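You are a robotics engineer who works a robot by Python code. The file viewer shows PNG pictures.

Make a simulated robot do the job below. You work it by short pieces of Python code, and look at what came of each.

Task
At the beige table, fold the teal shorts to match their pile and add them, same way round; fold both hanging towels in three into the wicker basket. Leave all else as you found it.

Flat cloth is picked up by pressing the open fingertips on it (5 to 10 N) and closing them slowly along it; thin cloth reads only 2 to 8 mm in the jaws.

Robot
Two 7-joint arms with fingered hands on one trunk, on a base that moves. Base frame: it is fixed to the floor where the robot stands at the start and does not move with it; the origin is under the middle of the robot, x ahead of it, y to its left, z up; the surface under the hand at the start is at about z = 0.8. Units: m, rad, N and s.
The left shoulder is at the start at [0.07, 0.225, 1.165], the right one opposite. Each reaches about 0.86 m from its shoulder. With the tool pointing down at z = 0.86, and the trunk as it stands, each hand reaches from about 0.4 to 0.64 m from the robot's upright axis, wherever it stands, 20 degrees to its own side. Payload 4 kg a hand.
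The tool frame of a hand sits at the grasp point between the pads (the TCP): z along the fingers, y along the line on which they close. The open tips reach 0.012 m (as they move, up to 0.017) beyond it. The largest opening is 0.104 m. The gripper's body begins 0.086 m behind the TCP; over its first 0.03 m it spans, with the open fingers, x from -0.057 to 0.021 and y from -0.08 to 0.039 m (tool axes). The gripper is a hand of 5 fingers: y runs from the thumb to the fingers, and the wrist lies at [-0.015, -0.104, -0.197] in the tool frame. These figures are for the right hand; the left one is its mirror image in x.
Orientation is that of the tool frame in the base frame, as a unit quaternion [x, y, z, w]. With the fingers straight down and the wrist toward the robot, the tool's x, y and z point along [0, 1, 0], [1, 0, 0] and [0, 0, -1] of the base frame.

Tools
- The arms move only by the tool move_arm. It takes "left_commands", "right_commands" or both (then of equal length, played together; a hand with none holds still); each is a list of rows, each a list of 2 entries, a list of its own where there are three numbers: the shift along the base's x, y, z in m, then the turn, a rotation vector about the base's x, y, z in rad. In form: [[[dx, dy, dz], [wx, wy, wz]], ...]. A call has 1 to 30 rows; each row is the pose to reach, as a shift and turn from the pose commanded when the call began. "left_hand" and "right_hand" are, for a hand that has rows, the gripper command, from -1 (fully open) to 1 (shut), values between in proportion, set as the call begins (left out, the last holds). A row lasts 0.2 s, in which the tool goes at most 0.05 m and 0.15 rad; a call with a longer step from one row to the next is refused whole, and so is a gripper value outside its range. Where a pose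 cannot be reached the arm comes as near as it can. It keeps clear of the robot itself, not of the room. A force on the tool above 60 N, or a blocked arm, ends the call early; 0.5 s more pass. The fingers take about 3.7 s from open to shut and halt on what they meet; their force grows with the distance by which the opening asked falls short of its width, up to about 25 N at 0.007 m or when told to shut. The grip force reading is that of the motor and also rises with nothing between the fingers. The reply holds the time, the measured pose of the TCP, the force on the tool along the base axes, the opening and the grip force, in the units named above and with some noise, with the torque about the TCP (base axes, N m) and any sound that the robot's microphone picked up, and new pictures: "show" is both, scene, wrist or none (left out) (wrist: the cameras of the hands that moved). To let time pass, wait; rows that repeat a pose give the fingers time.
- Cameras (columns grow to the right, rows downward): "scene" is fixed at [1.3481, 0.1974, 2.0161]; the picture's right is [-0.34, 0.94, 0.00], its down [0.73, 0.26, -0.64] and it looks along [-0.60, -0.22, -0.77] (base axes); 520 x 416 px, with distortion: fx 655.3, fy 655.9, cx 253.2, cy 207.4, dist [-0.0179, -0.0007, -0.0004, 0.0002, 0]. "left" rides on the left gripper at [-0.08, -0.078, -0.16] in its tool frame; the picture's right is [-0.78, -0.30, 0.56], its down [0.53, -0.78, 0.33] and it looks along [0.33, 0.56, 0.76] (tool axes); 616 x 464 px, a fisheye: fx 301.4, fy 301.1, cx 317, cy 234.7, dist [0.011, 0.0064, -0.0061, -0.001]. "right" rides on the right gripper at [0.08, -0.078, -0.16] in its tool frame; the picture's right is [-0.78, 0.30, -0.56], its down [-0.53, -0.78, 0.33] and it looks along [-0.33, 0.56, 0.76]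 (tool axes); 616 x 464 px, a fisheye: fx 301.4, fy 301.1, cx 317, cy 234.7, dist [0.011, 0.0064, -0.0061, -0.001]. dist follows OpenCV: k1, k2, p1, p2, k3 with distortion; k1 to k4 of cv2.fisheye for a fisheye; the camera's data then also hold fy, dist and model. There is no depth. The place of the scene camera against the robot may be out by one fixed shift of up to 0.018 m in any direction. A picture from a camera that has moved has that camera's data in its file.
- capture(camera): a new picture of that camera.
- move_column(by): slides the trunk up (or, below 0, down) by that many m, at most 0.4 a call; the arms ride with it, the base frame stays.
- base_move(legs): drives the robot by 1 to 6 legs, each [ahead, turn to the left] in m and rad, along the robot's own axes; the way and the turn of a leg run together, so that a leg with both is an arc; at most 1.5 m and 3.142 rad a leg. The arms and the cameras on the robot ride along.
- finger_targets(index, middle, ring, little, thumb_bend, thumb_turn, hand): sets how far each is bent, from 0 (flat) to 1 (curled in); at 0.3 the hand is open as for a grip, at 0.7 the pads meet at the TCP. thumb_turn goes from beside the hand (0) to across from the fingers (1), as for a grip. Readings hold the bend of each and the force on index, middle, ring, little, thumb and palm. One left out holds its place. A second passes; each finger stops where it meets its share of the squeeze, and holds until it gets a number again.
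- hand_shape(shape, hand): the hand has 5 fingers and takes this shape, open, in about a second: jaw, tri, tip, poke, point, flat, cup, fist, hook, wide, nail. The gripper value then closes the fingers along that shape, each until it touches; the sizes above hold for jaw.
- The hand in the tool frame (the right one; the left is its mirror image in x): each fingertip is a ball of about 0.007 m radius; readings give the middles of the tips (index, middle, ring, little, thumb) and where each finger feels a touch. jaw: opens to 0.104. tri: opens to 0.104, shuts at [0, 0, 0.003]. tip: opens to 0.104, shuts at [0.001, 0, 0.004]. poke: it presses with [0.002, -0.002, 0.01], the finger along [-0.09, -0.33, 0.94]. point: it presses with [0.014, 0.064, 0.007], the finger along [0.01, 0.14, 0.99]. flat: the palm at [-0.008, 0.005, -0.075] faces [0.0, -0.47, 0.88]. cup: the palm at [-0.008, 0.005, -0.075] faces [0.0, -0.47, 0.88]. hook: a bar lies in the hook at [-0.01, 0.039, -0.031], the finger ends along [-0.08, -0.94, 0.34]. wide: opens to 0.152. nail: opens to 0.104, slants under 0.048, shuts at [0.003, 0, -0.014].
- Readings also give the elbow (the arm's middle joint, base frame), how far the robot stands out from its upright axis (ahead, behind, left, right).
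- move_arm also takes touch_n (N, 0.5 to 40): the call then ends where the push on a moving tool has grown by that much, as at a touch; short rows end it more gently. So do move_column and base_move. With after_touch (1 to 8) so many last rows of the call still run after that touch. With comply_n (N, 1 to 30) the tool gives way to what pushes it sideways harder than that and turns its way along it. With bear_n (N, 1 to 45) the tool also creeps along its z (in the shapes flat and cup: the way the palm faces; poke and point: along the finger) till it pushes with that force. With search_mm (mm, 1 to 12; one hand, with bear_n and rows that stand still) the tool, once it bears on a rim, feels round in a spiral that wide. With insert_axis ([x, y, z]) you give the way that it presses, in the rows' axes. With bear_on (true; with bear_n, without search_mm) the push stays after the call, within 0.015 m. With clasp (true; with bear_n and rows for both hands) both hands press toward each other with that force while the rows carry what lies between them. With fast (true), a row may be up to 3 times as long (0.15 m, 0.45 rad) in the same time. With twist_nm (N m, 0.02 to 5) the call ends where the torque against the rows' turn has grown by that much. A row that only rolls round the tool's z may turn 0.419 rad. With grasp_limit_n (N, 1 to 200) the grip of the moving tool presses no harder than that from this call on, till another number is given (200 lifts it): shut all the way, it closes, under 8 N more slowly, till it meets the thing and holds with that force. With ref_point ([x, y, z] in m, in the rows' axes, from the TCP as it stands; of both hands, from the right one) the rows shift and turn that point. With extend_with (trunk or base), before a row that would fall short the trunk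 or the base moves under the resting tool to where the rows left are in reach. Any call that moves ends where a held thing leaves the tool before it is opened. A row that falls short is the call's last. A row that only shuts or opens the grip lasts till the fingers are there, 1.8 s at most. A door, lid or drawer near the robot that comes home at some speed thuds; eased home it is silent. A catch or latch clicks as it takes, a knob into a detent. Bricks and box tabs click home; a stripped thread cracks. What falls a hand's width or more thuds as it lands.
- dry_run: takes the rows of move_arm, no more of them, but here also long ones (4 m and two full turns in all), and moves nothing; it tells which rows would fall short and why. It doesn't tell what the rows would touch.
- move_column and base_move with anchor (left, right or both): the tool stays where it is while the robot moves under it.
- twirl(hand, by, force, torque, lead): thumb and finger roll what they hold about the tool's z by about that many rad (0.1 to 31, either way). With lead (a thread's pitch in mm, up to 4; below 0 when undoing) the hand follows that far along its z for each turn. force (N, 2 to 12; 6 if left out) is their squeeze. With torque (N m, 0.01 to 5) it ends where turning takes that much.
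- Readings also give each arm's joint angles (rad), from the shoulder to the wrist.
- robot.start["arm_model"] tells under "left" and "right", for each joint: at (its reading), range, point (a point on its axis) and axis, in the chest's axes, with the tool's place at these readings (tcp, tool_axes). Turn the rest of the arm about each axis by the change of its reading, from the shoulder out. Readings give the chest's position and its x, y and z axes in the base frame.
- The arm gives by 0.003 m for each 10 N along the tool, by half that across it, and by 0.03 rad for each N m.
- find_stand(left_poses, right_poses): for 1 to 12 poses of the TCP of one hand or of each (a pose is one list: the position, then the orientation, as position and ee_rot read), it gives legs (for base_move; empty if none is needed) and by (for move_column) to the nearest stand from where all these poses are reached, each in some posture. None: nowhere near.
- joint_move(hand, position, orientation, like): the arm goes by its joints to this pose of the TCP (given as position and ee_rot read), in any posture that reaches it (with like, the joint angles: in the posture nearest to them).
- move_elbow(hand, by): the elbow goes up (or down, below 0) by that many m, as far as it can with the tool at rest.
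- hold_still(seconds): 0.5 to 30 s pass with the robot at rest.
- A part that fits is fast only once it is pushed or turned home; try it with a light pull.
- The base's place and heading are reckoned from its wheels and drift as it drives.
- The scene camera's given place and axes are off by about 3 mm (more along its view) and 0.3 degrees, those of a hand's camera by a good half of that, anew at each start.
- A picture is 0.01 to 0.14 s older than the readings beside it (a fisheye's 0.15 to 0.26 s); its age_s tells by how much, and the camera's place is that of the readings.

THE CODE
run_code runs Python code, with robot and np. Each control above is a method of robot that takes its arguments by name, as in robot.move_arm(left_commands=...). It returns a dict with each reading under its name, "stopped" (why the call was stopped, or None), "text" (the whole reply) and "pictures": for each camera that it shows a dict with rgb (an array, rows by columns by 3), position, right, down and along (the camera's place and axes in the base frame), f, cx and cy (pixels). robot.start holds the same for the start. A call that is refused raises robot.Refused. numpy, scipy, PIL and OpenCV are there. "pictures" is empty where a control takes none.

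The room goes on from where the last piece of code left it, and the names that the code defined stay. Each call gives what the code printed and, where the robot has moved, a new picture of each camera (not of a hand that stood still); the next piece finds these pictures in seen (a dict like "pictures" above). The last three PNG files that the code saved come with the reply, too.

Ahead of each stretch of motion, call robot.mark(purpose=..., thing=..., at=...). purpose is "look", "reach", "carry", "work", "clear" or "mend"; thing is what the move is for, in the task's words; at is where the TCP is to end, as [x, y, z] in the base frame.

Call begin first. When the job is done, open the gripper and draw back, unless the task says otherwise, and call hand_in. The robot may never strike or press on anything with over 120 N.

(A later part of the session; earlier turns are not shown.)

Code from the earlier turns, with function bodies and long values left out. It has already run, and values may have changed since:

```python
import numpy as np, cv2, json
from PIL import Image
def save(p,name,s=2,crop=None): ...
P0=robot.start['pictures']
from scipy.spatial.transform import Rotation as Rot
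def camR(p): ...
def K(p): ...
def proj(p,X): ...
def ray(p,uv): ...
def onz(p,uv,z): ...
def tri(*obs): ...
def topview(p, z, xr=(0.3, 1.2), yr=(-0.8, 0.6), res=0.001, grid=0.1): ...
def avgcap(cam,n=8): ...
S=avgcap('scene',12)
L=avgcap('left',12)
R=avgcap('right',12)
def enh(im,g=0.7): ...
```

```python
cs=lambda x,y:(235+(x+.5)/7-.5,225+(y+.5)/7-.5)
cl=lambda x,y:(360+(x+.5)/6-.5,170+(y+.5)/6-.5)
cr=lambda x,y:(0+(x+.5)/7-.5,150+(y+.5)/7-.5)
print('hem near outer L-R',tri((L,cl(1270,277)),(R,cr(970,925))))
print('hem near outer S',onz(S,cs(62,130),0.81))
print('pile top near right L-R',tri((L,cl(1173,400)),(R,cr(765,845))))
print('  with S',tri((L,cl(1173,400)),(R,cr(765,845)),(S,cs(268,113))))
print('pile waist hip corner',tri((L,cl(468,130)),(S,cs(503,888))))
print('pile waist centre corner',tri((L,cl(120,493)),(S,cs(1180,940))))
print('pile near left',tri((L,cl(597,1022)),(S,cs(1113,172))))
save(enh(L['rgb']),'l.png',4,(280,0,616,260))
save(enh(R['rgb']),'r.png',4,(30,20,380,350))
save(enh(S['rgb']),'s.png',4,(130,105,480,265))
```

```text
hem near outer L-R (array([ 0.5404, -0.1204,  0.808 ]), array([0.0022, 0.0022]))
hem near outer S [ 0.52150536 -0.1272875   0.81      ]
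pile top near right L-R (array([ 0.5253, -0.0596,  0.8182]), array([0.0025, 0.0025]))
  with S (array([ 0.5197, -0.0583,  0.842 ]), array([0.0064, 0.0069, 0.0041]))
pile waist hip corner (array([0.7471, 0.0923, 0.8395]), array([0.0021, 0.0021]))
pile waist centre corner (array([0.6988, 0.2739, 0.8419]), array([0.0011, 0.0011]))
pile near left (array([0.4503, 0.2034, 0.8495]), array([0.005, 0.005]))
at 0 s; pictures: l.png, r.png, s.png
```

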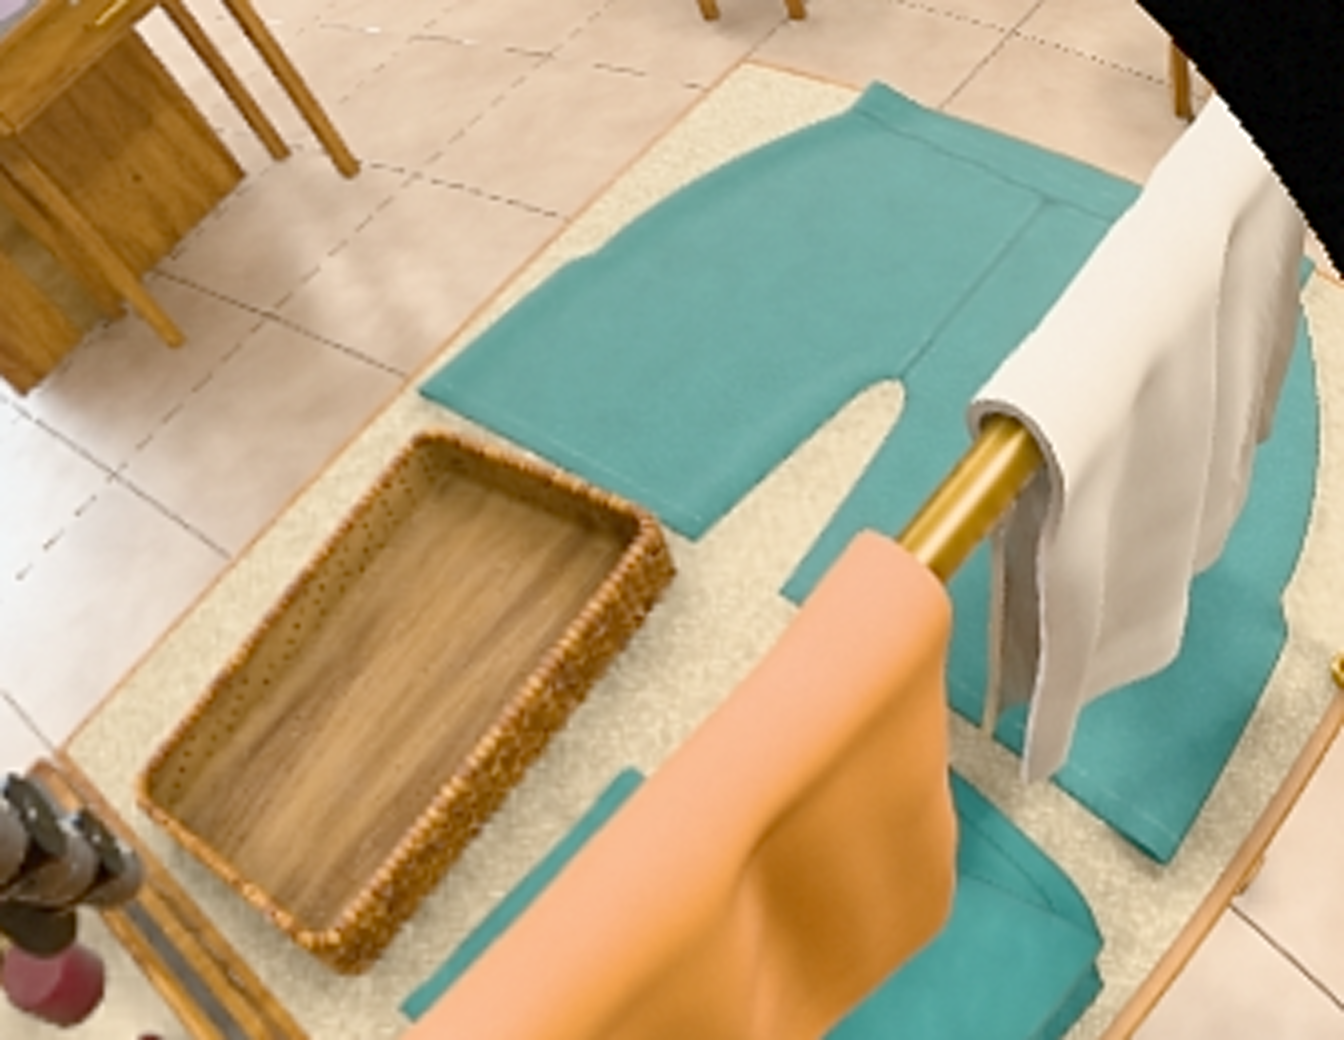

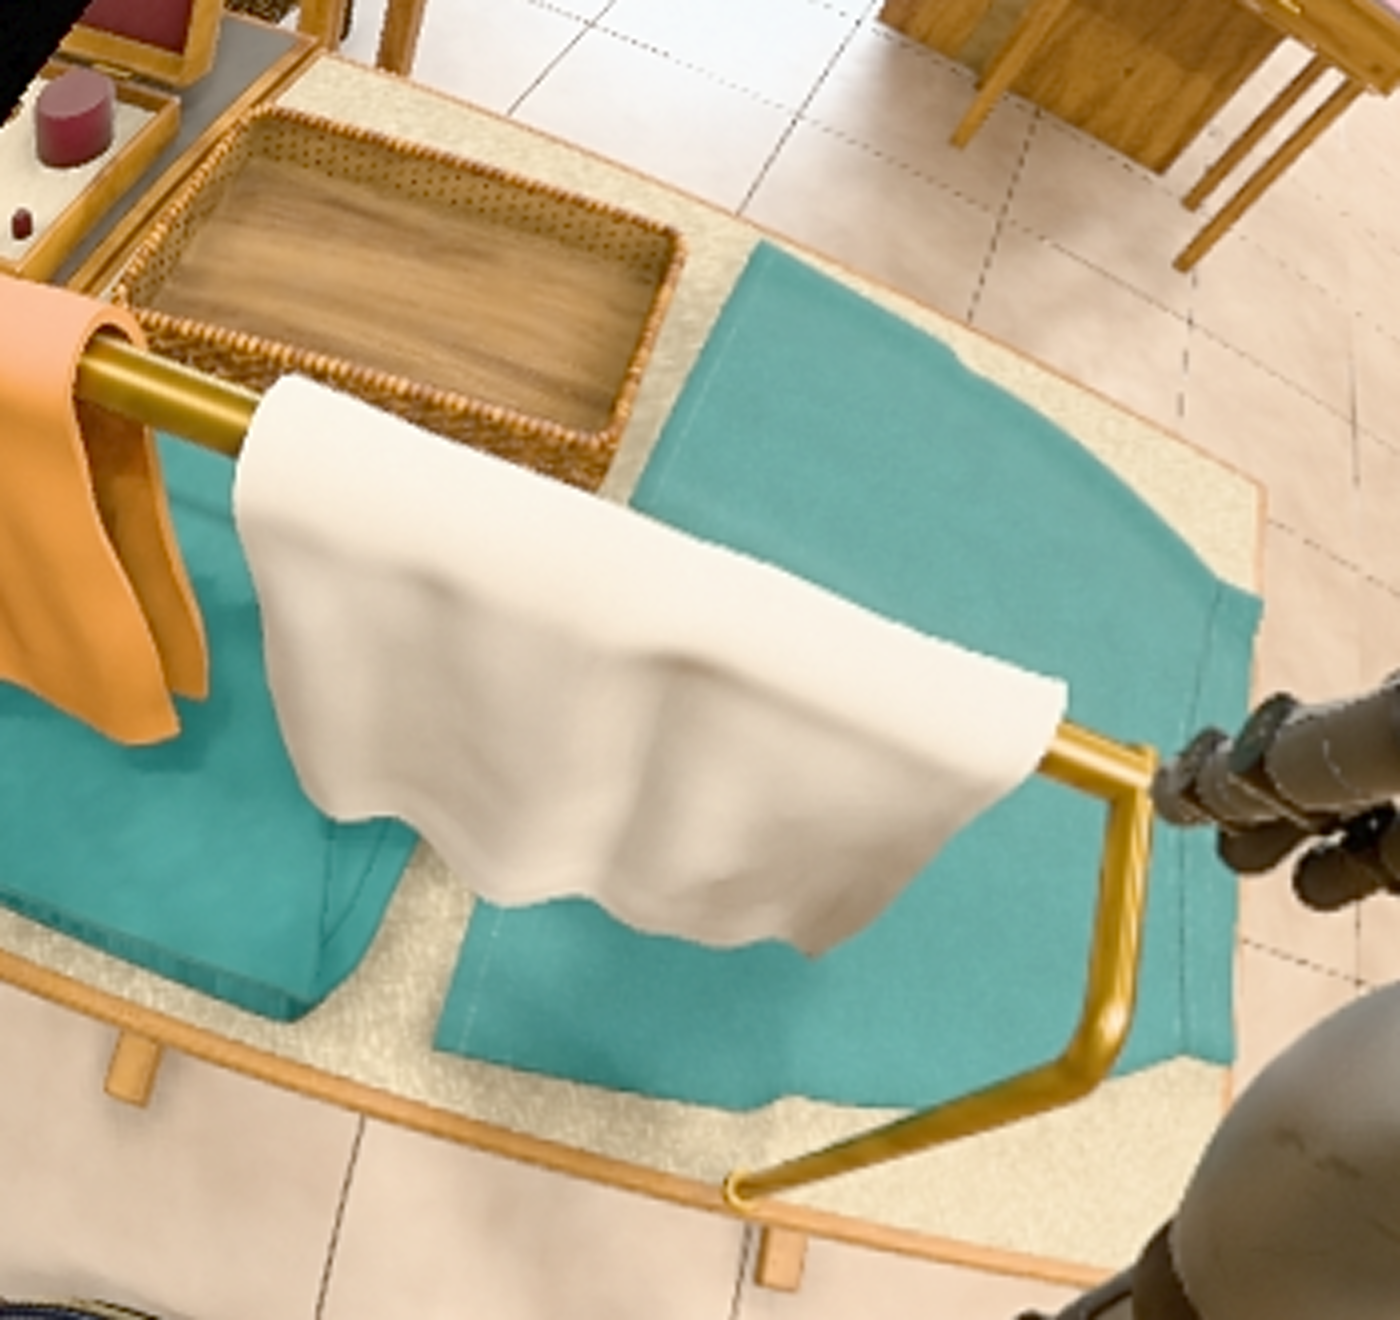

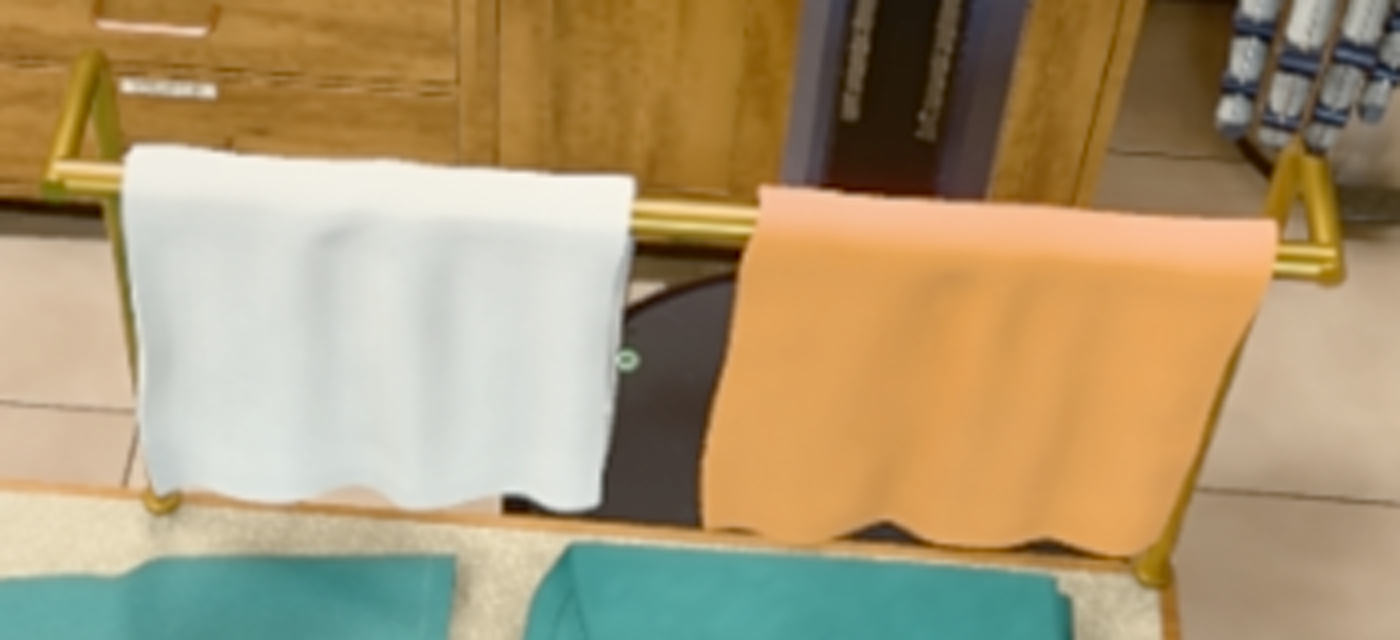

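```python
l4=lambda x,y:(280+(x+.5)/4-.5,(y+.5)/4-.5)
r4=lambda x,y:(30+(x+.5)/4-.5,20+(y+.5)/4-.5)
s4=lambda x,y:(130+(x+.5)/4-.5,105+(y+.5)/4-.5)
pts={}
pts['tab far right']=tri((L,l4(748,60)),(R,r4(1266,486)))
pts['tab far left']=tri((L,l4(58,752)),(R,r4(326,48)))
pts['far hem outer']=tri((L,l4(420,392)),(R,r4(763,240)))
pts['far hem inner']=tri((L,l4(697,540)),(R,r4(630,502)))
pts['near hem outer']=tri((L,l4(1166,864)),(R,r4(436,1048)))
pts['far waist']=tri((L,l4(876,81)),(R,r4(1262,600)))
pts['bask far right']=tri((L,l4(420,435)),(R,r4(682,232)))
pts['bask near right']=tri((L,l4(655,515)),(R,r4(612,440)))
pts['bask far left']=tri((L,l4(140,795)),(R,r4(262,108)))
pts['white L near corner']=tri((L,l4(1026,783)),(R,r4(325,815)))
pts['white L far corner']=tri((L,l4(988,735)),(S,s4(600,505)))
pts['white L top']=tri((L,l4(990,401)),(R,r4(285,378)))
pts['orange R far corner']=tri((R,r4(205,698)),(S,s4(705,525)))
pts['white R top']=tri((R,r4(1066,690)),(S,s4(130,152)))
pts['orange R top']=tri((R,r4(108,306)),(S,s4(762,190)))
for k,v in pts.items(): print(k,v)
def line_ang(p,a,b,z):
    A=onz(p,a,z);B=onz(p,b,z);d=A-B;return np.degrees(np.arctan2(-d[0],d[1])),A,B
print(line_ang(R,r4(0,982),r4(1050,1290),0.79))
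print(line_ang(S,(1055/2.5,617/2.5),(105/2.5,547/2.5),0.8))
print(line_ang(L,l4(58,752),l4(748,60),0.8))
print(line_ang(R,r4(326,48),r4(1266,486),0.8))
```

```text
tab far right (array([ 1.2822, -0.4169,  0.8086]), array([0.0058, 0.0058]))
tab far left (array([1.0739, 0.4362, 0.7998]), array([0.0044, 0.0044]))
far hem outer (array([1.1496, 0.0382, 0.8077]), array([0.0043, 0.0043]))
far hem inner (array([ 0.8764, -0.0314,  0.8101]), array([0.0036, 0.0036]))
near hem outer (array([ 0.5413, -0.1211,  0.8064]), array([0.0023, 0.0023]))
far waist (array([ 1.1368, -0.4436,  0.8281]), array([0.0028, 0.0028]))
bask far right (array([1.0568, 0.0678, 0.853 ]), array([0.0036, 0.0036]))
bask near right (array([ 0.8699, -0.0088,  0.8608]), array([0.0025, 0.0025]))
bask far left (array([0.9411, 0.3676, 0.8487]), array([0.0055, 0.0055]))
white L near corner (array([ 0.5761, -0.0388,  0.9331]), array([0.0007, 0.0007]))
white L far corner (array([ 0.5859, -0.0232,  0.9806]), array([0.0011, 0.0011]))
white L top (array([ 0.5844, -0.0196,  1.1743]), array([0.002, 0.002]))
orange R far corner (array([0.5732, 0.0244, 0.9697]), array([0.0027, 0.0027]))
white R top (array([ 0.6293, -0.2337,  1.1956]), array([0.0017, 0.0017]))
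orange R top (array([0.5602, 0.0284, 1.1944]), array([0.0064, 0.0064]))
(np.float64(14.41893679118859), array([0.44329618, 0.09743382, 0.79      ]), array([ 0.59391137, -0.48836973,  0.79      ]))
(np.float64(14.740025987252553), array([0.38444342, 0.25852801, 0.8       ]), array([ 0.61152949, -0.60461555,  0.8       ]))
(np.float64(14.235687678701423), array([1.06733775, 0.43455925, 0.8       ]), array([ 1.28422328, -0.42032456,  0.8       ]))
(np.float64(14.595516511933631), array([1.07991193, 0.43909665, 0.8       ]), array([ 1.30421773, -0.4223029 ,  0.8       ]))
at 0 s; pictures: none, as the robot has not moved
```

```python
A=np.radians(14.5)
RT=Rot.from_rotvec([0,0,A]).as_matrix()   # table->base
def T2B(p): return np.asarray(p,float)@RT.T
def B2T(p): return np.asarray(p,float)@RT
def tview(p,z,ur=(0.35,1.25),vr=(-0.85,0.3),res=0.001,grid=0.1,f=None):
    f=f or T2B
    us=np.arange(ur[1],ur[0],-res); vs=np.arange(vr[1],vr[0],-res)
    U,V=np.meshgrid(us,vs,indexing='ij')
    uv=proj(p,f(np.stack([U,V,np.full_like(U,z)],-1))).astype(np.float32)
    im=cv2.remap(p['rgb'],uv[...,0],uv[...,1],cv2.INTER_CUBIC)
    if grid:
        ov=im.copy()
        gu=np.arange(np.ceil(ur[0]/grid)*grid,ur[1],grid); gv=np.arange(np.ceil(vr[0]/grid)*grid,vr[1],grid)
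        for x in gu:
            r=int(round((ur[1]-x)/res)); cv2.line(ov,(0,r),(im.shape[1],r),(255,255,0),1)
        for y in gv:
            c=int(round((vr[1]-y)/res)); cv2.line(ov,(c,0),(c,im.shape[0]),(255,255,0),1)
        im=cv2.addWeighted(im,0.7,ov,0.3,0)
        for x in gu:
            r=int(round((ur[1]-x)/res)); cv2.putText(im,'%.2f'%x,(2,r-2),0,0.5,(255,0,0),1)
        for y in gv:
            c=int(round((vr[1]-y)/res)); cv2.putText(im,'%.2f'%y,(c+2,14),0,0.5,(255,0,0),1)
    return im
def png(im,n): Image.fromarray(im).save(n)
for k,v in pts.items(): print(k,np.round(B2T(v[0]),3))
png(tview(R,0.0,(-1.2,3.2),(-3.2,1.4),0.004,0.5),'fr.png')
png(tview(L,0.0,(-1.2,3.2),(-3.2,1.4),0.004,0.5),'fl.png')
png(tview(S,0.0,(-1.2,1.2),(-1.6,1.0),0.0025,0.25),'fs.png')
```

```text
tab far right [ 1.137 -0.725  0.809]
tab far left [1.149 0.153 0.8  ]
far hem outer [ 1.123 -0.251  0.808]
far hem inner [ 0.841 -0.25   0.81 ]
near hem outer [ 0.494 -0.253  0.806]
far waist [ 0.99  -0.714  0.828]
bask far right [ 1.04  -0.199  0.853]
bask near right [ 0.84  -0.226  0.861]
bask far left [1.003 0.12  0.849]
white L near corner [ 0.548 -0.182  0.933]
white L far corner [ 0.561 -0.169  0.981]
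white L top [ 0.561 -0.165  1.174]
orange R far corner [ 0.561 -0.12   0.97 ]
white R top [ 0.551 -0.384  1.196]
orange R top [ 0.549 -0.113  1.194]
at 0 s; pictures: fr.png, fl.png, fs.png
```

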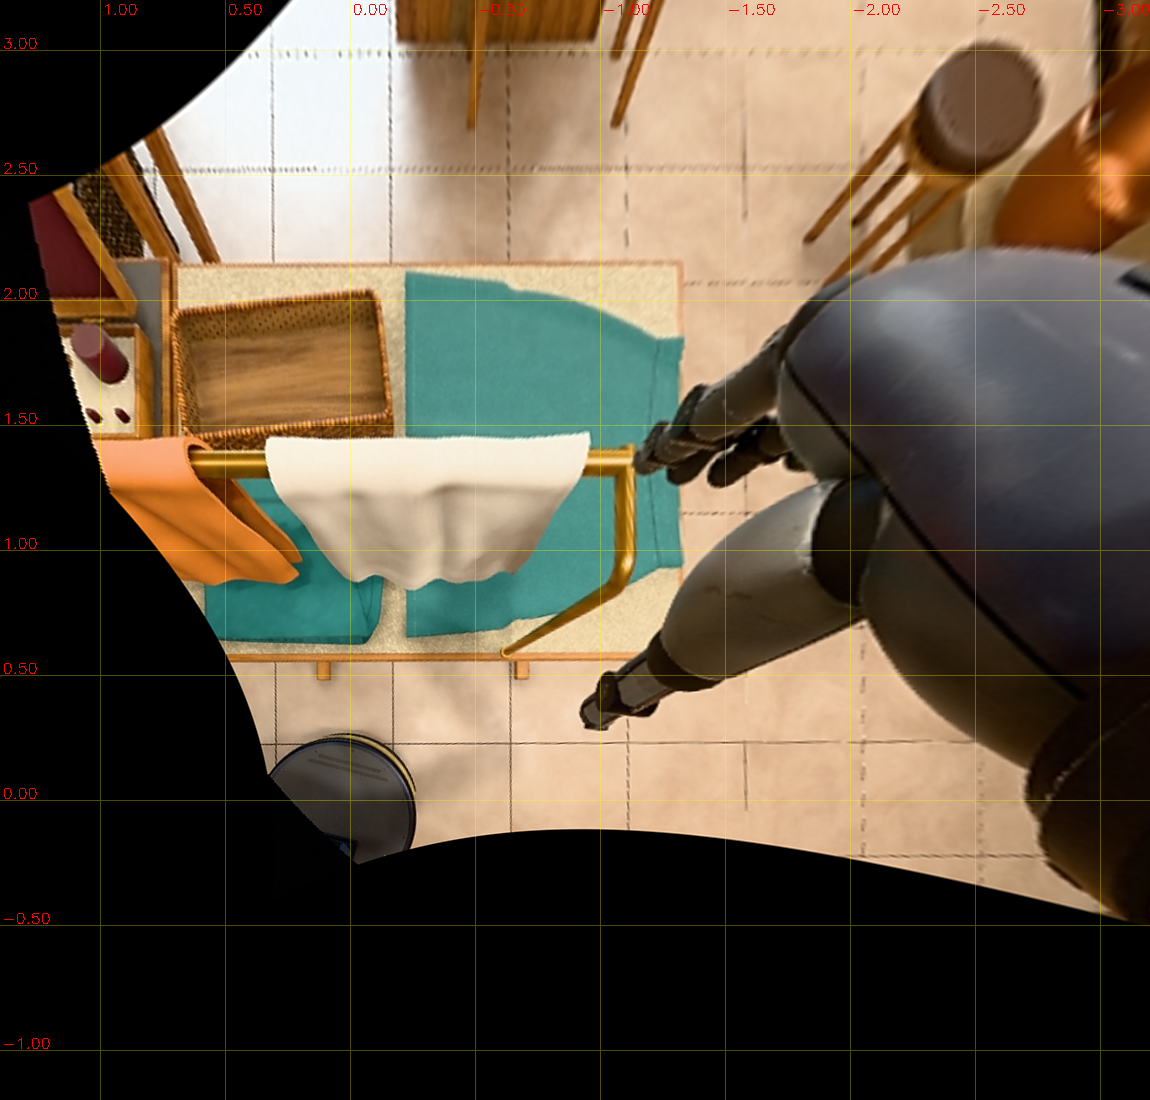

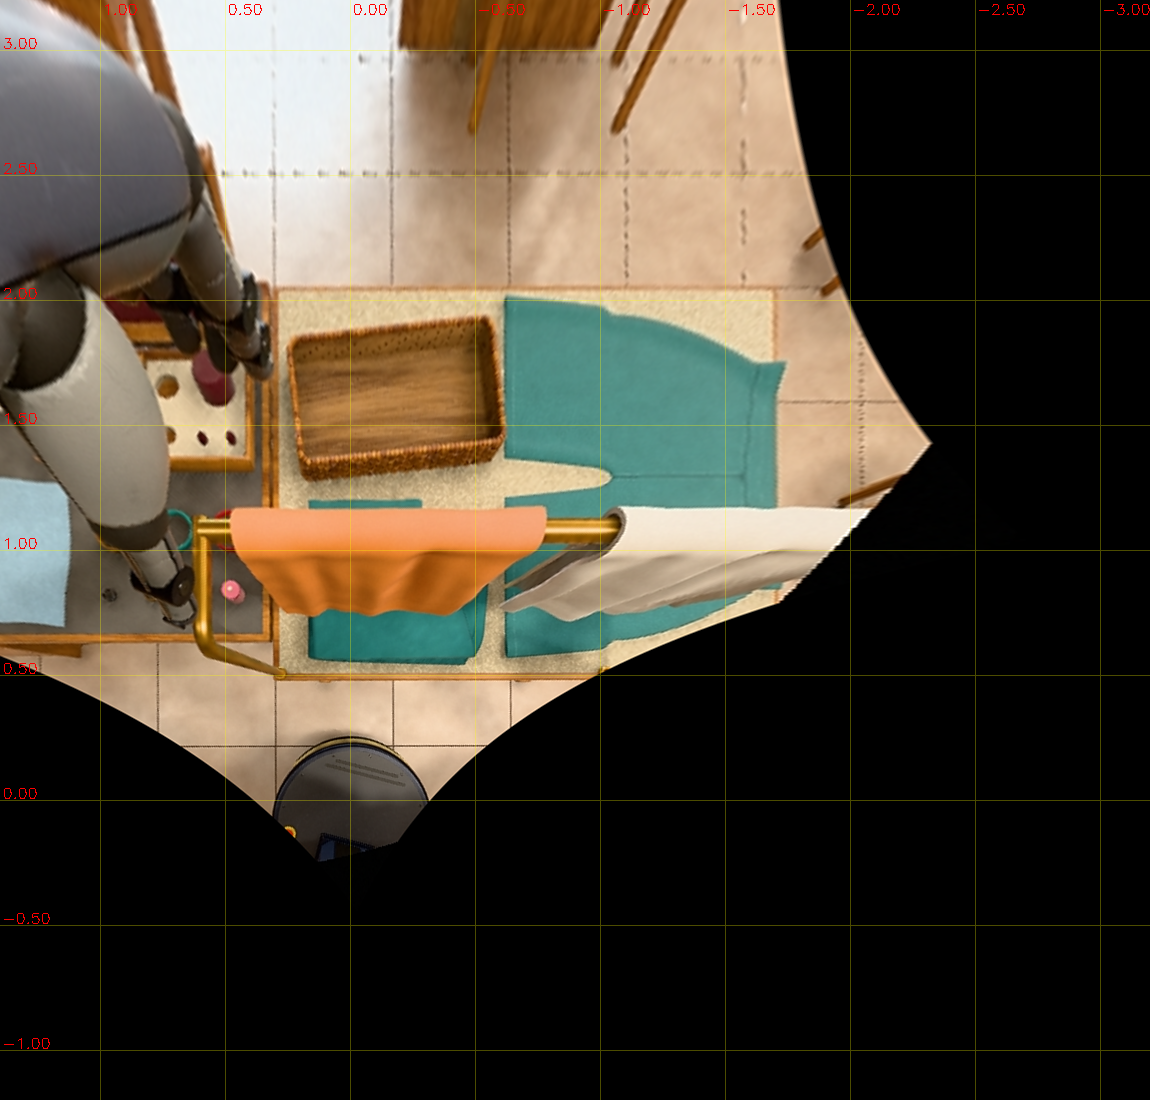

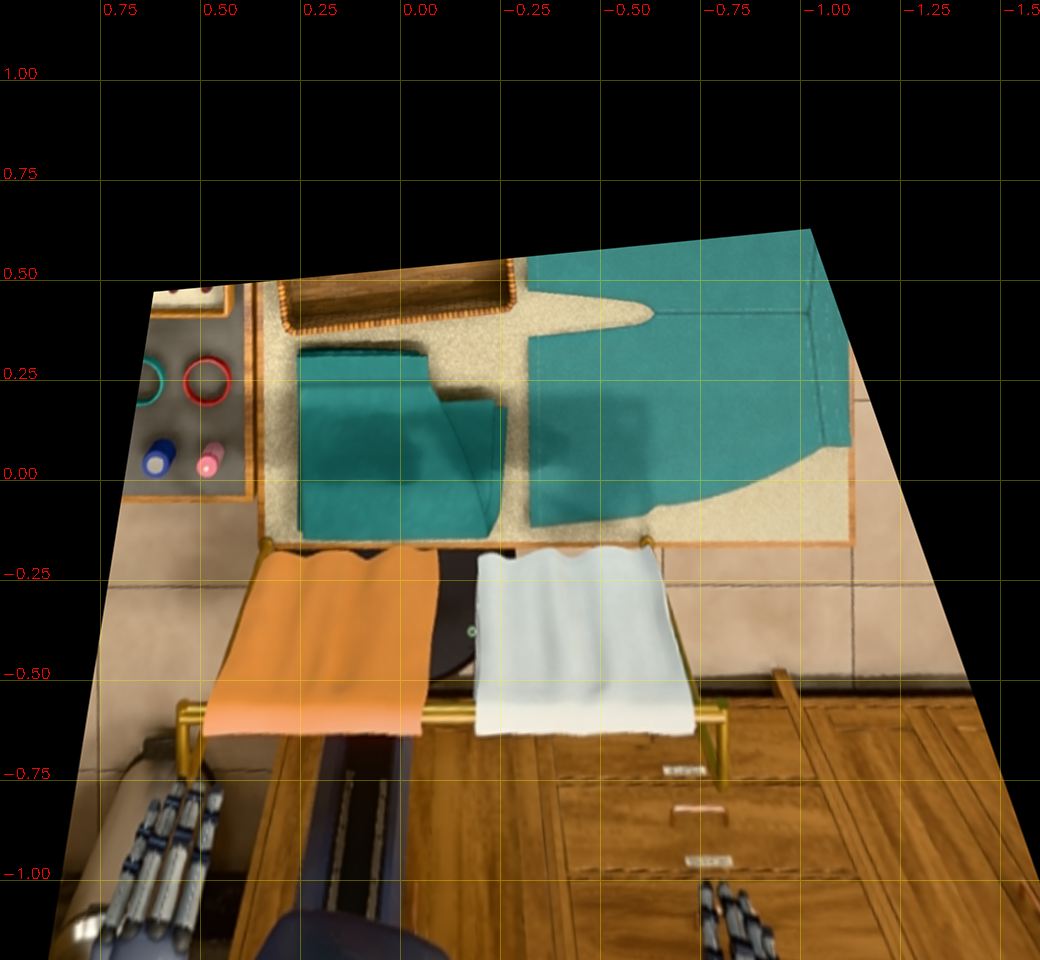

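```python
from scipy.optimize import least_squares
AM=robot.start['arm_model']
def fk(h,q):
    m=AM[h]; Rm=np.eye(3); t=np.zeros(3); P=[]
    for i in range(7):
        p=np.array(m['point'][i]); a=np.array(m['axis'][i]); a/=np.linalg.norm(a)
        P.append(Rm@p+t)
        Ri=Rot.from_rotvec(a*(q[i]-m['at'][i])).as_matrix()
        t=Rm@(p-Ri@p)+t; Rm=Rm@Ri
    return Rm@np.array(m['tcp'])+t, Rm@np.array(m['tool_axes']).T, np.array(P)
def ik(h,p,Rt,q0=None,w=0.02):
    m=AM[h]; lo,hi=np.array(m['range']).T
    q0=np.clip(np.array(m['at'] if q0 is None else q0),lo+.06,hi-.06)
    def f(q):
        a,b,_=fk(h,q)
        return np.r_[(a-p)*10,Rot.from_matrix(b@Rt.T).as_rotvec()*2,w*(q-q0)]
    s=least_squares(f,q0,bounds=(lo+.05,hi-.05))
    a,b,P=fk(h,s.x)
    return s.x,np.linalg.norm(a-p),np.linalg.norm(Rot.from_matrix(b@Rt.T).as_rotvec()),P
RD=np.array([[0,1,0],[1,0,0],[0,0,-1.]]).T
def tool(yaw,pitch=0,roll=0):
    # yaw: where the hand points (deg, about z); pitch>0: fingers swing forward; roll about the forward axis
    return (Rot.from_euler('z',yaw,degrees=True)*Rot.from_euler('y',-pitch,degrees=True)*Rot.from_euler('x',roll,degrees=True)).as_matrix()@RD
for cz in (1.065,1.165,1.265):
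  for pitch in (-30,0,15,35):
    ok=[]
    for x in np.arange(0.2,0.95,0.04):
        q,e,er,P=ik('right',np.array([x,-0.15,0.81-cz]),tool(0,pitch))
        if e<0.003 and er<0.02: ok.append(x)
    print(cz,pitch,np.round([min(ok),max(ok)],2) if ok else None)
def onx(p,uv,x):
    r=ray(p,uv); return p['position']+r*(x-p['position'][0])/r[0]
for x in (0.0,0.05,0.1,0.15): print('chest bottom',onx(S,(900/2.5,215/2.5),x),'plate',onx(S,(900/2.5,85/2.5),x))
```

```text
1.065 -30 [0.32 0.68]
1.065 0 [0.44 0.8 ]
1.065 15 [0.48 0.84]
1.065 35 [0.88 0.88]
1.165 -30 [0.28 0.68]
1.165 0 [0.36 0.76]
1.165 15 [0.6 0.8]
1.165 35 None
1.265 -30 [0.2  0.64]
1.265 0 [0.48 0.76]
1.265 15 [0.72 0.76]
1.265 35 None
chest bottom [2.22044605e-16 3.75912446e-03 8.96368245e-01] plate [ 0.         -0.01636214  1.05338716]
chest bottom [0.05       0.01094112 0.93789824] plate [ 0.05       -0.00843387  1.08909345]
chest bottom [0.1        0.01812311 0.97942824] plate [ 1.00000000e-01 -5.05591698e-04  1.12479973e+00]
chest bottom [0.15       0.0253051  1.02095823] plate [0.15       0.00742268 1.16050601]
at 0 s; pictures: none, as the robot has not moved
```

```python
png(enh(tview(S,0.803,(0.4,1.0),(-0.8,0.2),0.00075,0.05)),'a.png')
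png(enh(tview(R,0.803,(0.4,1.2),(-0.8,0.2),0.00075,0.05)),'b.png')
png(enh(tview(L,0.803,(0.4,1.2),(-0.8,0.2),0.00075,0.05)),'c.png')
```

```text
at 0 s; pictures: a.png, b.png, c.png
```

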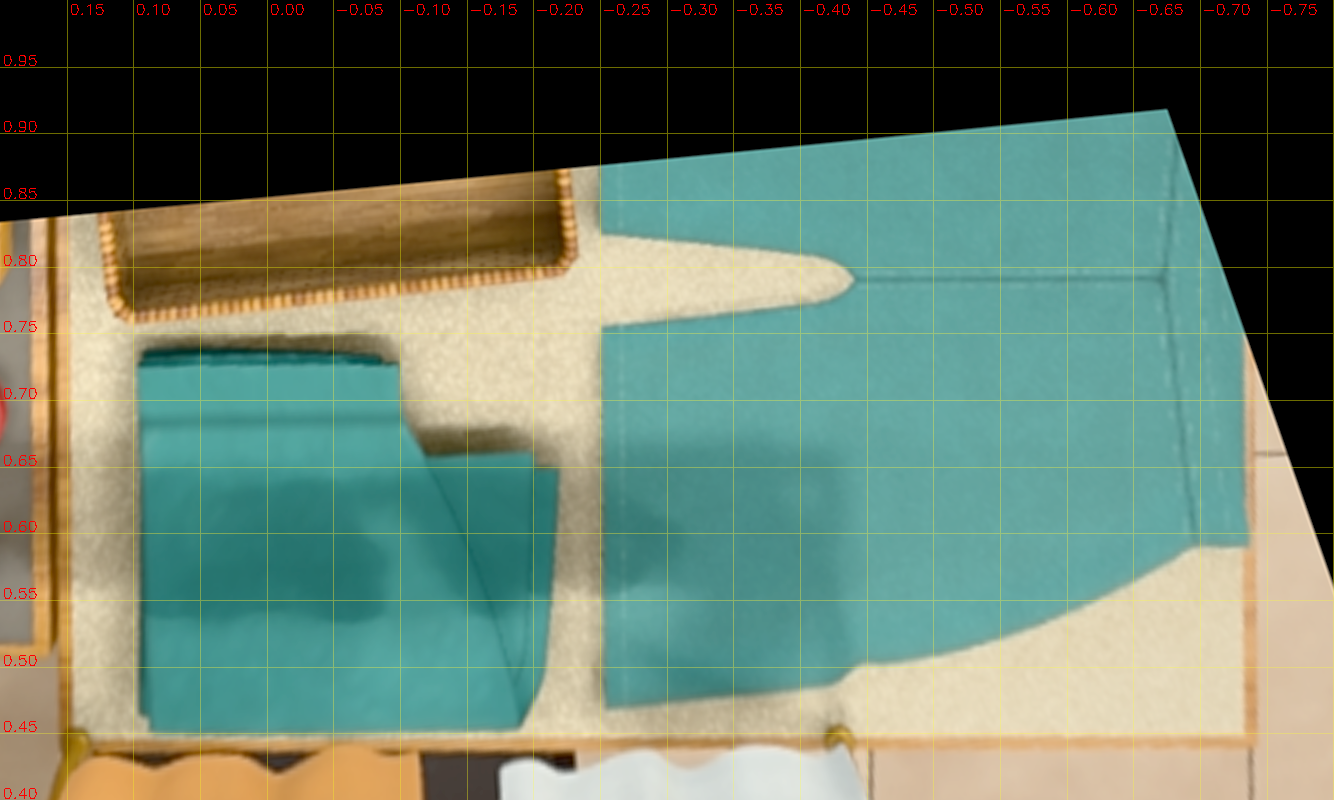

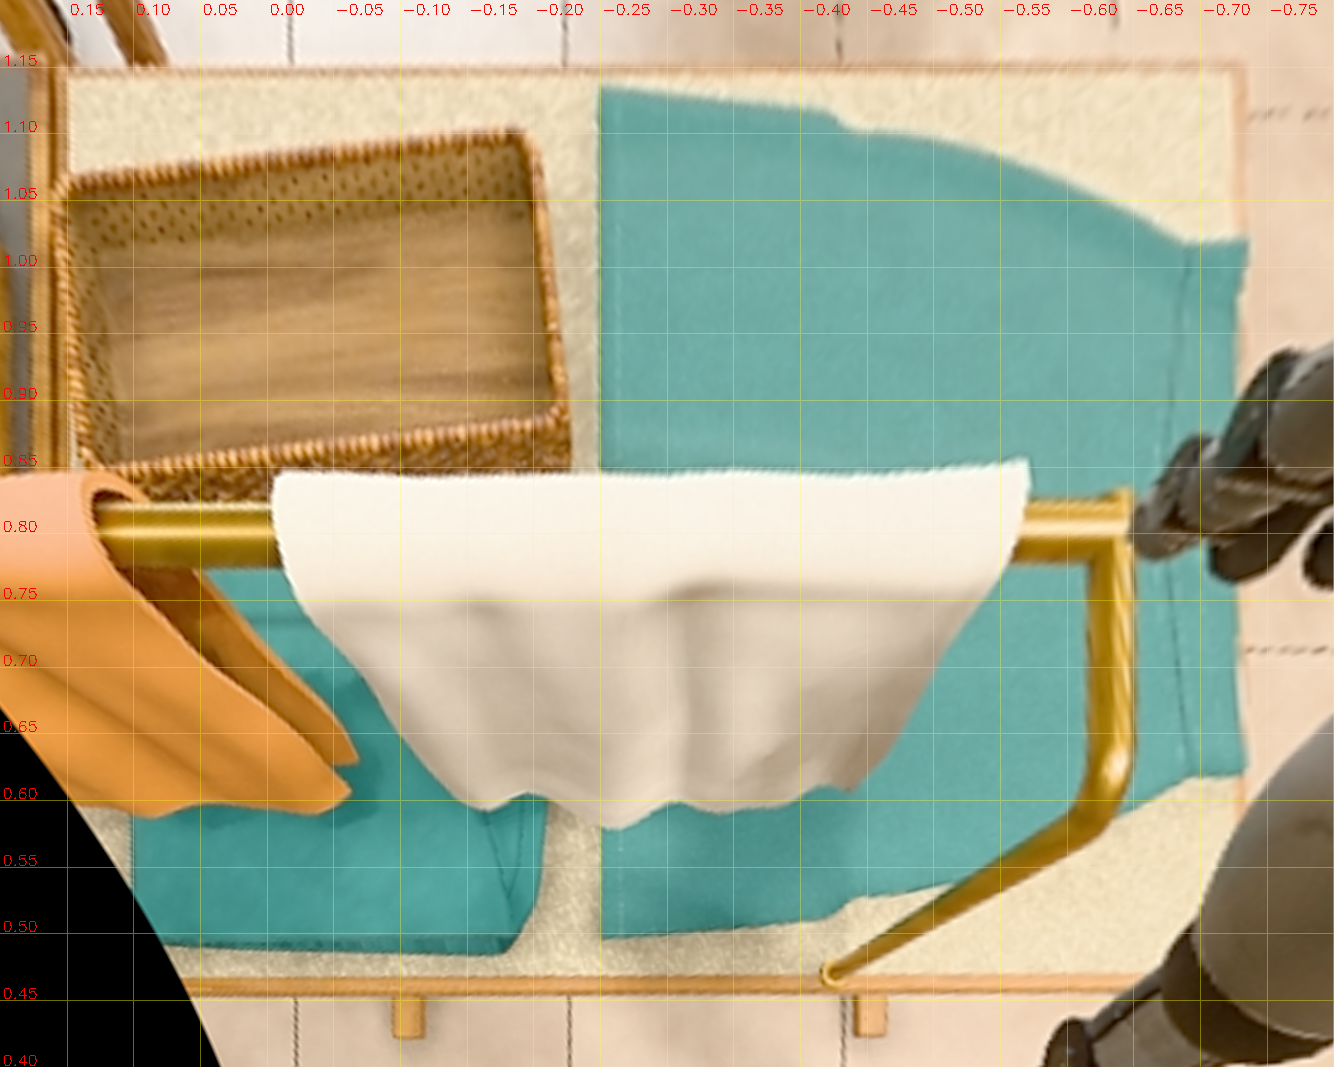

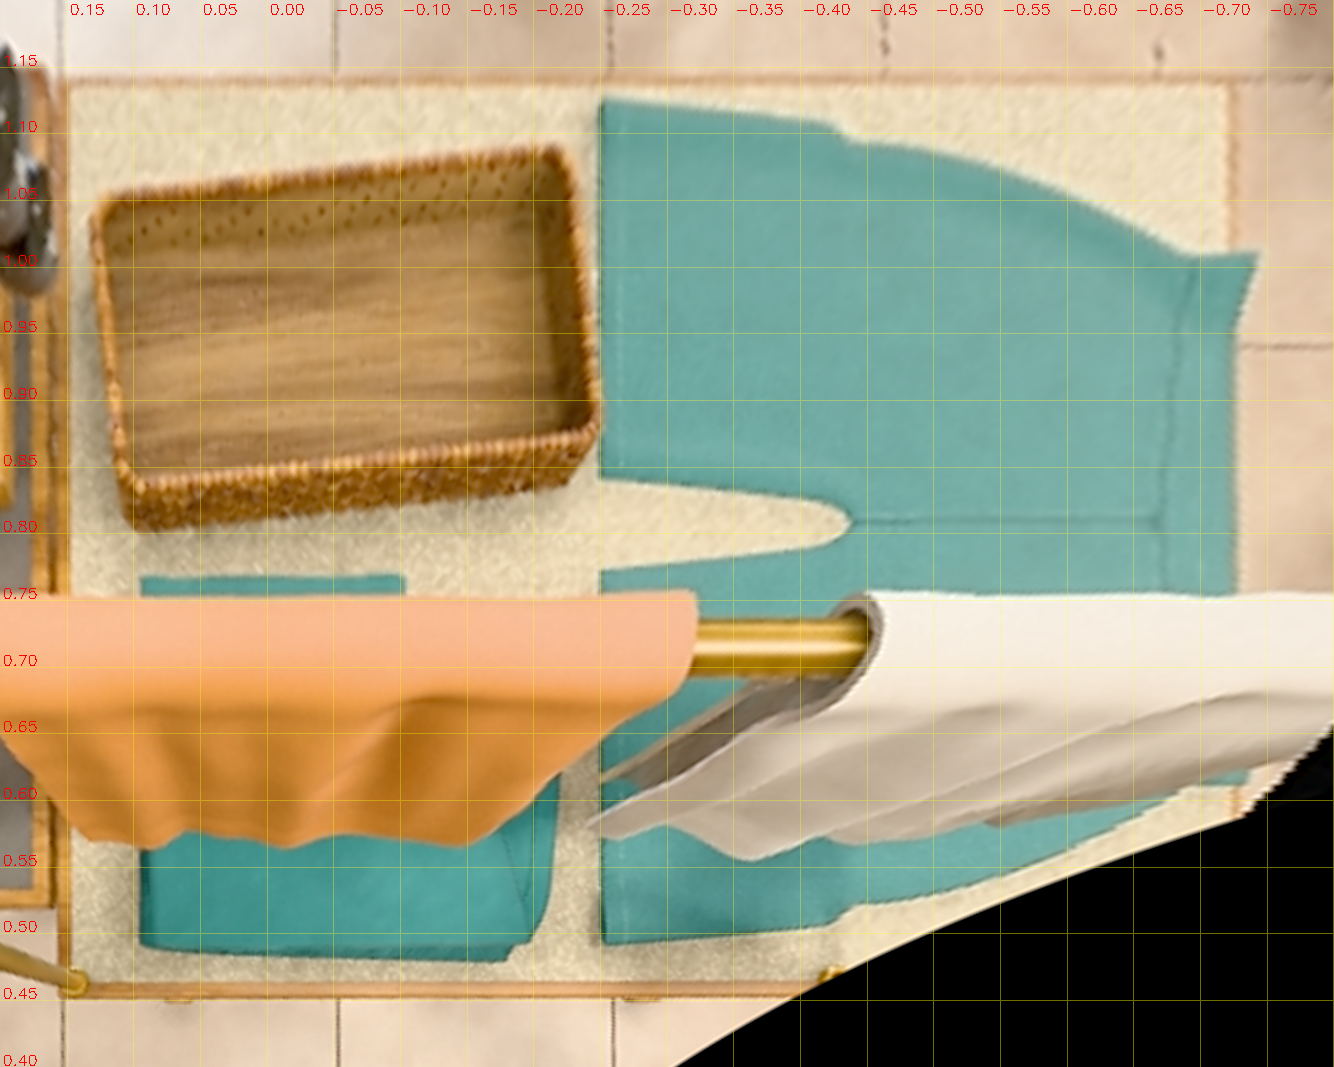

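```python
rng=np.random.default_rng(0)
def ikm(h,p,Rt,n=8,w=0.003):
    lo,hi=np.array(AM[h]['range']).T; out=[]
    for i in range(n):
        q0=None if i==0 else rng.uniform(lo,hi)
        r=ik(h,p,Rt,q0,w)
        if r[1]<0.002 and r[2]<0.01: out.append(r)
    return out
np.set_printoptions(precision=3,suppress=True,linewidth=160)
for pitch in (0,15,35):
  for x in (0.45,0.6,0.75):
    o=ikm('right',np.array([x,-0.15,0.81-1.165]),tool(0,pitch),6)
    print(pitch,x,len(o))
    for r in o[:3]: print('    ',r[0],'elbow',r[3][3])
d=robot.dry_run(right_commands=[[[0.2,0.1,-0.45],[0,-0.6,0]]])
print(d['text'])
d=robot.dry_run(right_commands=[[[0.0,0.1,-0.45],[0,-0.3,0]]])
print(d['text'])
```

```text
0 0.45 2
     [ 1.248  0.849 -1.795  2.211 -2.697  1.308 -1.532] elbow [ 0.289 -0.46  -0.078]
     [ 1.706  0.667 -2.332  2.211  0.487 -1.127  1.988] elbow [ 0.337 -0.418  0.023]
0 0.6 6
     [ 1.319  0.668 -1.713  1.676 -2.455  1.047 -1.826] elbow [ 0.332 -0.414 -0.07 ]
     [ 0.636  0.444 -0.719  1.676 -2.812  1.376 -2.436] elbow [ 0.262 -0.355 -0.235]
     [ 0.938  0.631 -1.185  1.676 -2.608  1.233 -2.118] elbow [ 0.298 -0.405 -0.158]
0 0.75 2
     [ 1.36   0.305 -1.713  0.846 -2.061  0.774 -2.328] elbow [ 0.383 -0.305 -0.07 ]
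     [ 1.043  0.217 -0.872  0.846  0.521 -1.019  0.511] elbow [ 0.357 -0.281 -0.153]
15 0.45 3
     [-0.245 -0.351 -0.042  2.28  -0.2   -1.115 -0.218] elbow [ 0.014 -0.111 -0.305]
     [ 1.69   0.546 -2.516  2.28   0.118 -1.367  2.319] elbow [ 0.358 -0.386  0.018]
     [-0.245 -0.351 -0.042  2.28  -0.2   -1.115 -0.218] elbow [ 0.014 -0.111 -0.305]
15 0.6 1
     [ 0.225 -0.243  0.022  1.804 -0.194 -1.112 -0.085] elbow [ 0.161 -0.146 -0.308]
15 0.75 2
     [ 1.261  0.428 -1.645  1.11  -2.642  0.721 -1.889] elbow [ 0.363 -0.344 -0.095]
     [ 0.686 -0.063 -0.102  1.109 -0.107 -0.898  0.153] elbow [ 0.294 -0.202 -0.242]
35 0.45 3
     [ 0.379  0.848 -1.296  2.232 -0.687 -1.299  1.559] elbow [ 0.161 -0.46  -0.214]
     [ 0.743  0.864 -1.708  2.232  2.522  1.453 -1.378] elbow [ 0.223 -0.463 -0.171]
     [ 1.013  0.81  -2.015  2.232  2.595  1.563 -1.212] elbow [ 0.27  -0.451 -0.134]
35 0.6 2
     [ 1.004  0.732 -1.681  1.833 -0.358 -1.15   1.809] elbow [ 0.287 -0.431 -0.141]
     [ 0.299  0.502 -0.728  1.832  2.688  0.88  -2.038] elbow [ 0.171 -0.372 -0.278]
35 0.75 2
     [ 1.233  0.462 -1.836  1.221 -0.197 -0.788  1.95 ] elbow [ 0.355 -0.355 -0.105]
     [ 1.227  0.464 -1.824  1.221 -0.2   -0.787  1.941] elbow [ 0.354 -0.355 -0.107]
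right hand would fall short: row 1 (row 1: joint 5 at its end (1 is at the shoulder); short by 0.115 m and 0.14 rad; another posture of the arm reaches the last pose; with extend_with the robot looks for a place from which the rows are in reach)
right fingertips at the last pose, as now bent (base frame): [[0.757, -0.144, 0.846], [0.758, -0.161, 0.846], [0.756, -0.178, 0.849], [0.744, -0.193, 0.864], [0.66, -0.149, 0.781]]
right hand would fall short: row 1 (row 1: joint 3, 5 at its end (1 is at the shoulder); short by 0.044 m and 0.035 rad; another posture of the arm reaches the last pose; with extend_with the robot looks for a place from which the rows are in reach)
right fingertips at the last pose, as now bent (base frame): [[0.564, -0.144, 0.83], [0.565, -0.161, 0.829], [0.564, -0.178, 0.833], [0.556, -0.193, 0.851], [0.451, -0.149, 0.796]]
at 0 s; pictures: scene
```

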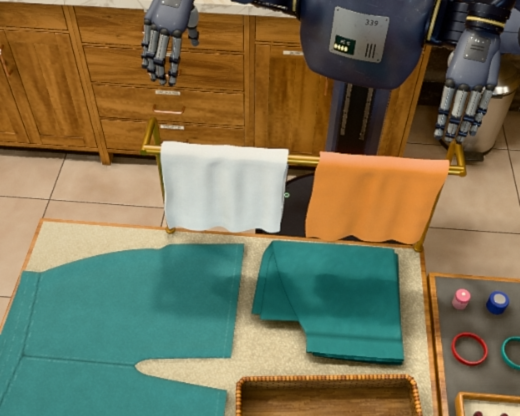

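```python
def to_chest(stand,cz,p,Rt):
    Rz=Rot.from_euler('z',stand[2],degrees=True).as_matrix()
    return Rz.T@(np.array(p)-np.array([stand[0],stand[1],cz])),Rz.T@Rt
QN={'right':np.array([0.9,0.6,-1.1,1.6,0.3,-1.1,1.0]),'left':np.array([0.9,0.6,-1.1,1.6,-0.3,1.1,-2.4])}
def check(h,stand,cz,p,Rt,q0=None,pr=True):
    pc,Rc=to_chest(stand,cz,p,Rt)
    q,e,er,P=ik(h,pc,Rc,QN[h] if q0 is None else q0,0.01)
    lo,hi=np.array(AM[h]['range']).T
    mg=np.minimum(q-lo,hi-q)
    if pr: print(h,np.round(p,2),'err %.3f %.2f'%(e,er),'q',np.round(q,2),'marg %.2f j%d'%(mg.min(),mg.argmin()+1),'elbow',np.round(P[3]+[0,0,cz],2))
    return q,e,er
for r in ikm('left',np.array([0.55,0.15,0.81-1.165]),tool(0,0),12): print(r[0],r[3][3])
print()
for r in ikm('right',np.array([0.55,-0.15,0.81-1.165]),tool(0,0),12): print(r[0],r[3][3])
```

```text
[ 1.359  0.735 -1.807  1.873  0.618 -1.104  1.466] [ 0.321  0.432 -0.059]
[ 0.708  0.638 -0.967  1.872  0.407 -1.375  0.969] [ 0.257  0.408 -0.201]
[ 0.268 -0.351  0.094  1.872 -0.29  -1.451 -0.189] [ 0.171  0.113 -0.294]
[ 1.441  0.716 -1.912  1.873  0.635 -1.064  1.528] [ 0.328  0.428 -0.04 ]
[ 1.868  0.444 -2.516  1.873  0.669 -0.77   2.002] [0.364 0.356 0.073]
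[ 1.748  0.564 -2.329  1.873 -2.465  0.877 -1.321] [0.354 0.389 0.037]
[ 0.302  0.077 -0.251  1.872 -0.014 -1.521  0.263] [ 0.186  0.246 -0.309]
[ 0.268 -0.351  0.094  1.872 -0.29  -1.451 -0.189] [ 0.171  0.113 -0.294]
[ 1.613  0.651 -2.14   1.873  0.664 -0.969  1.675] [0.343 0.412 0.001]

[ 1.299  0.743 -1.73   1.872 -2.537  1.131 -1.72 ] [ 0.316 -0.434 -0.072]
[ 0.408  0.342 -0.502  1.872  0.174 -1.496  0.564] [ 0.211 -0.327 -0.281]
[ 0.314  0.12  -0.287  1.872  0.016 -1.52   0.309] [ 0.189 -0.259 -0.306]
[ 0.853  0.701 -1.161  1.872  0.472 -1.315  1.096] [ 0.274 -0.424 -0.168]
[ 0.279 -0.029 -0.163  1.872 -0.085 -1.514  0.148] [ 0.18  -0.212 -0.311]
[ 1.041  0.743 -1.404  1.872 -2.605  1.24  -1.902] [ 0.293 -0.434 -0.127]
at 0 s; pictures: none, as the robot has not moved
```

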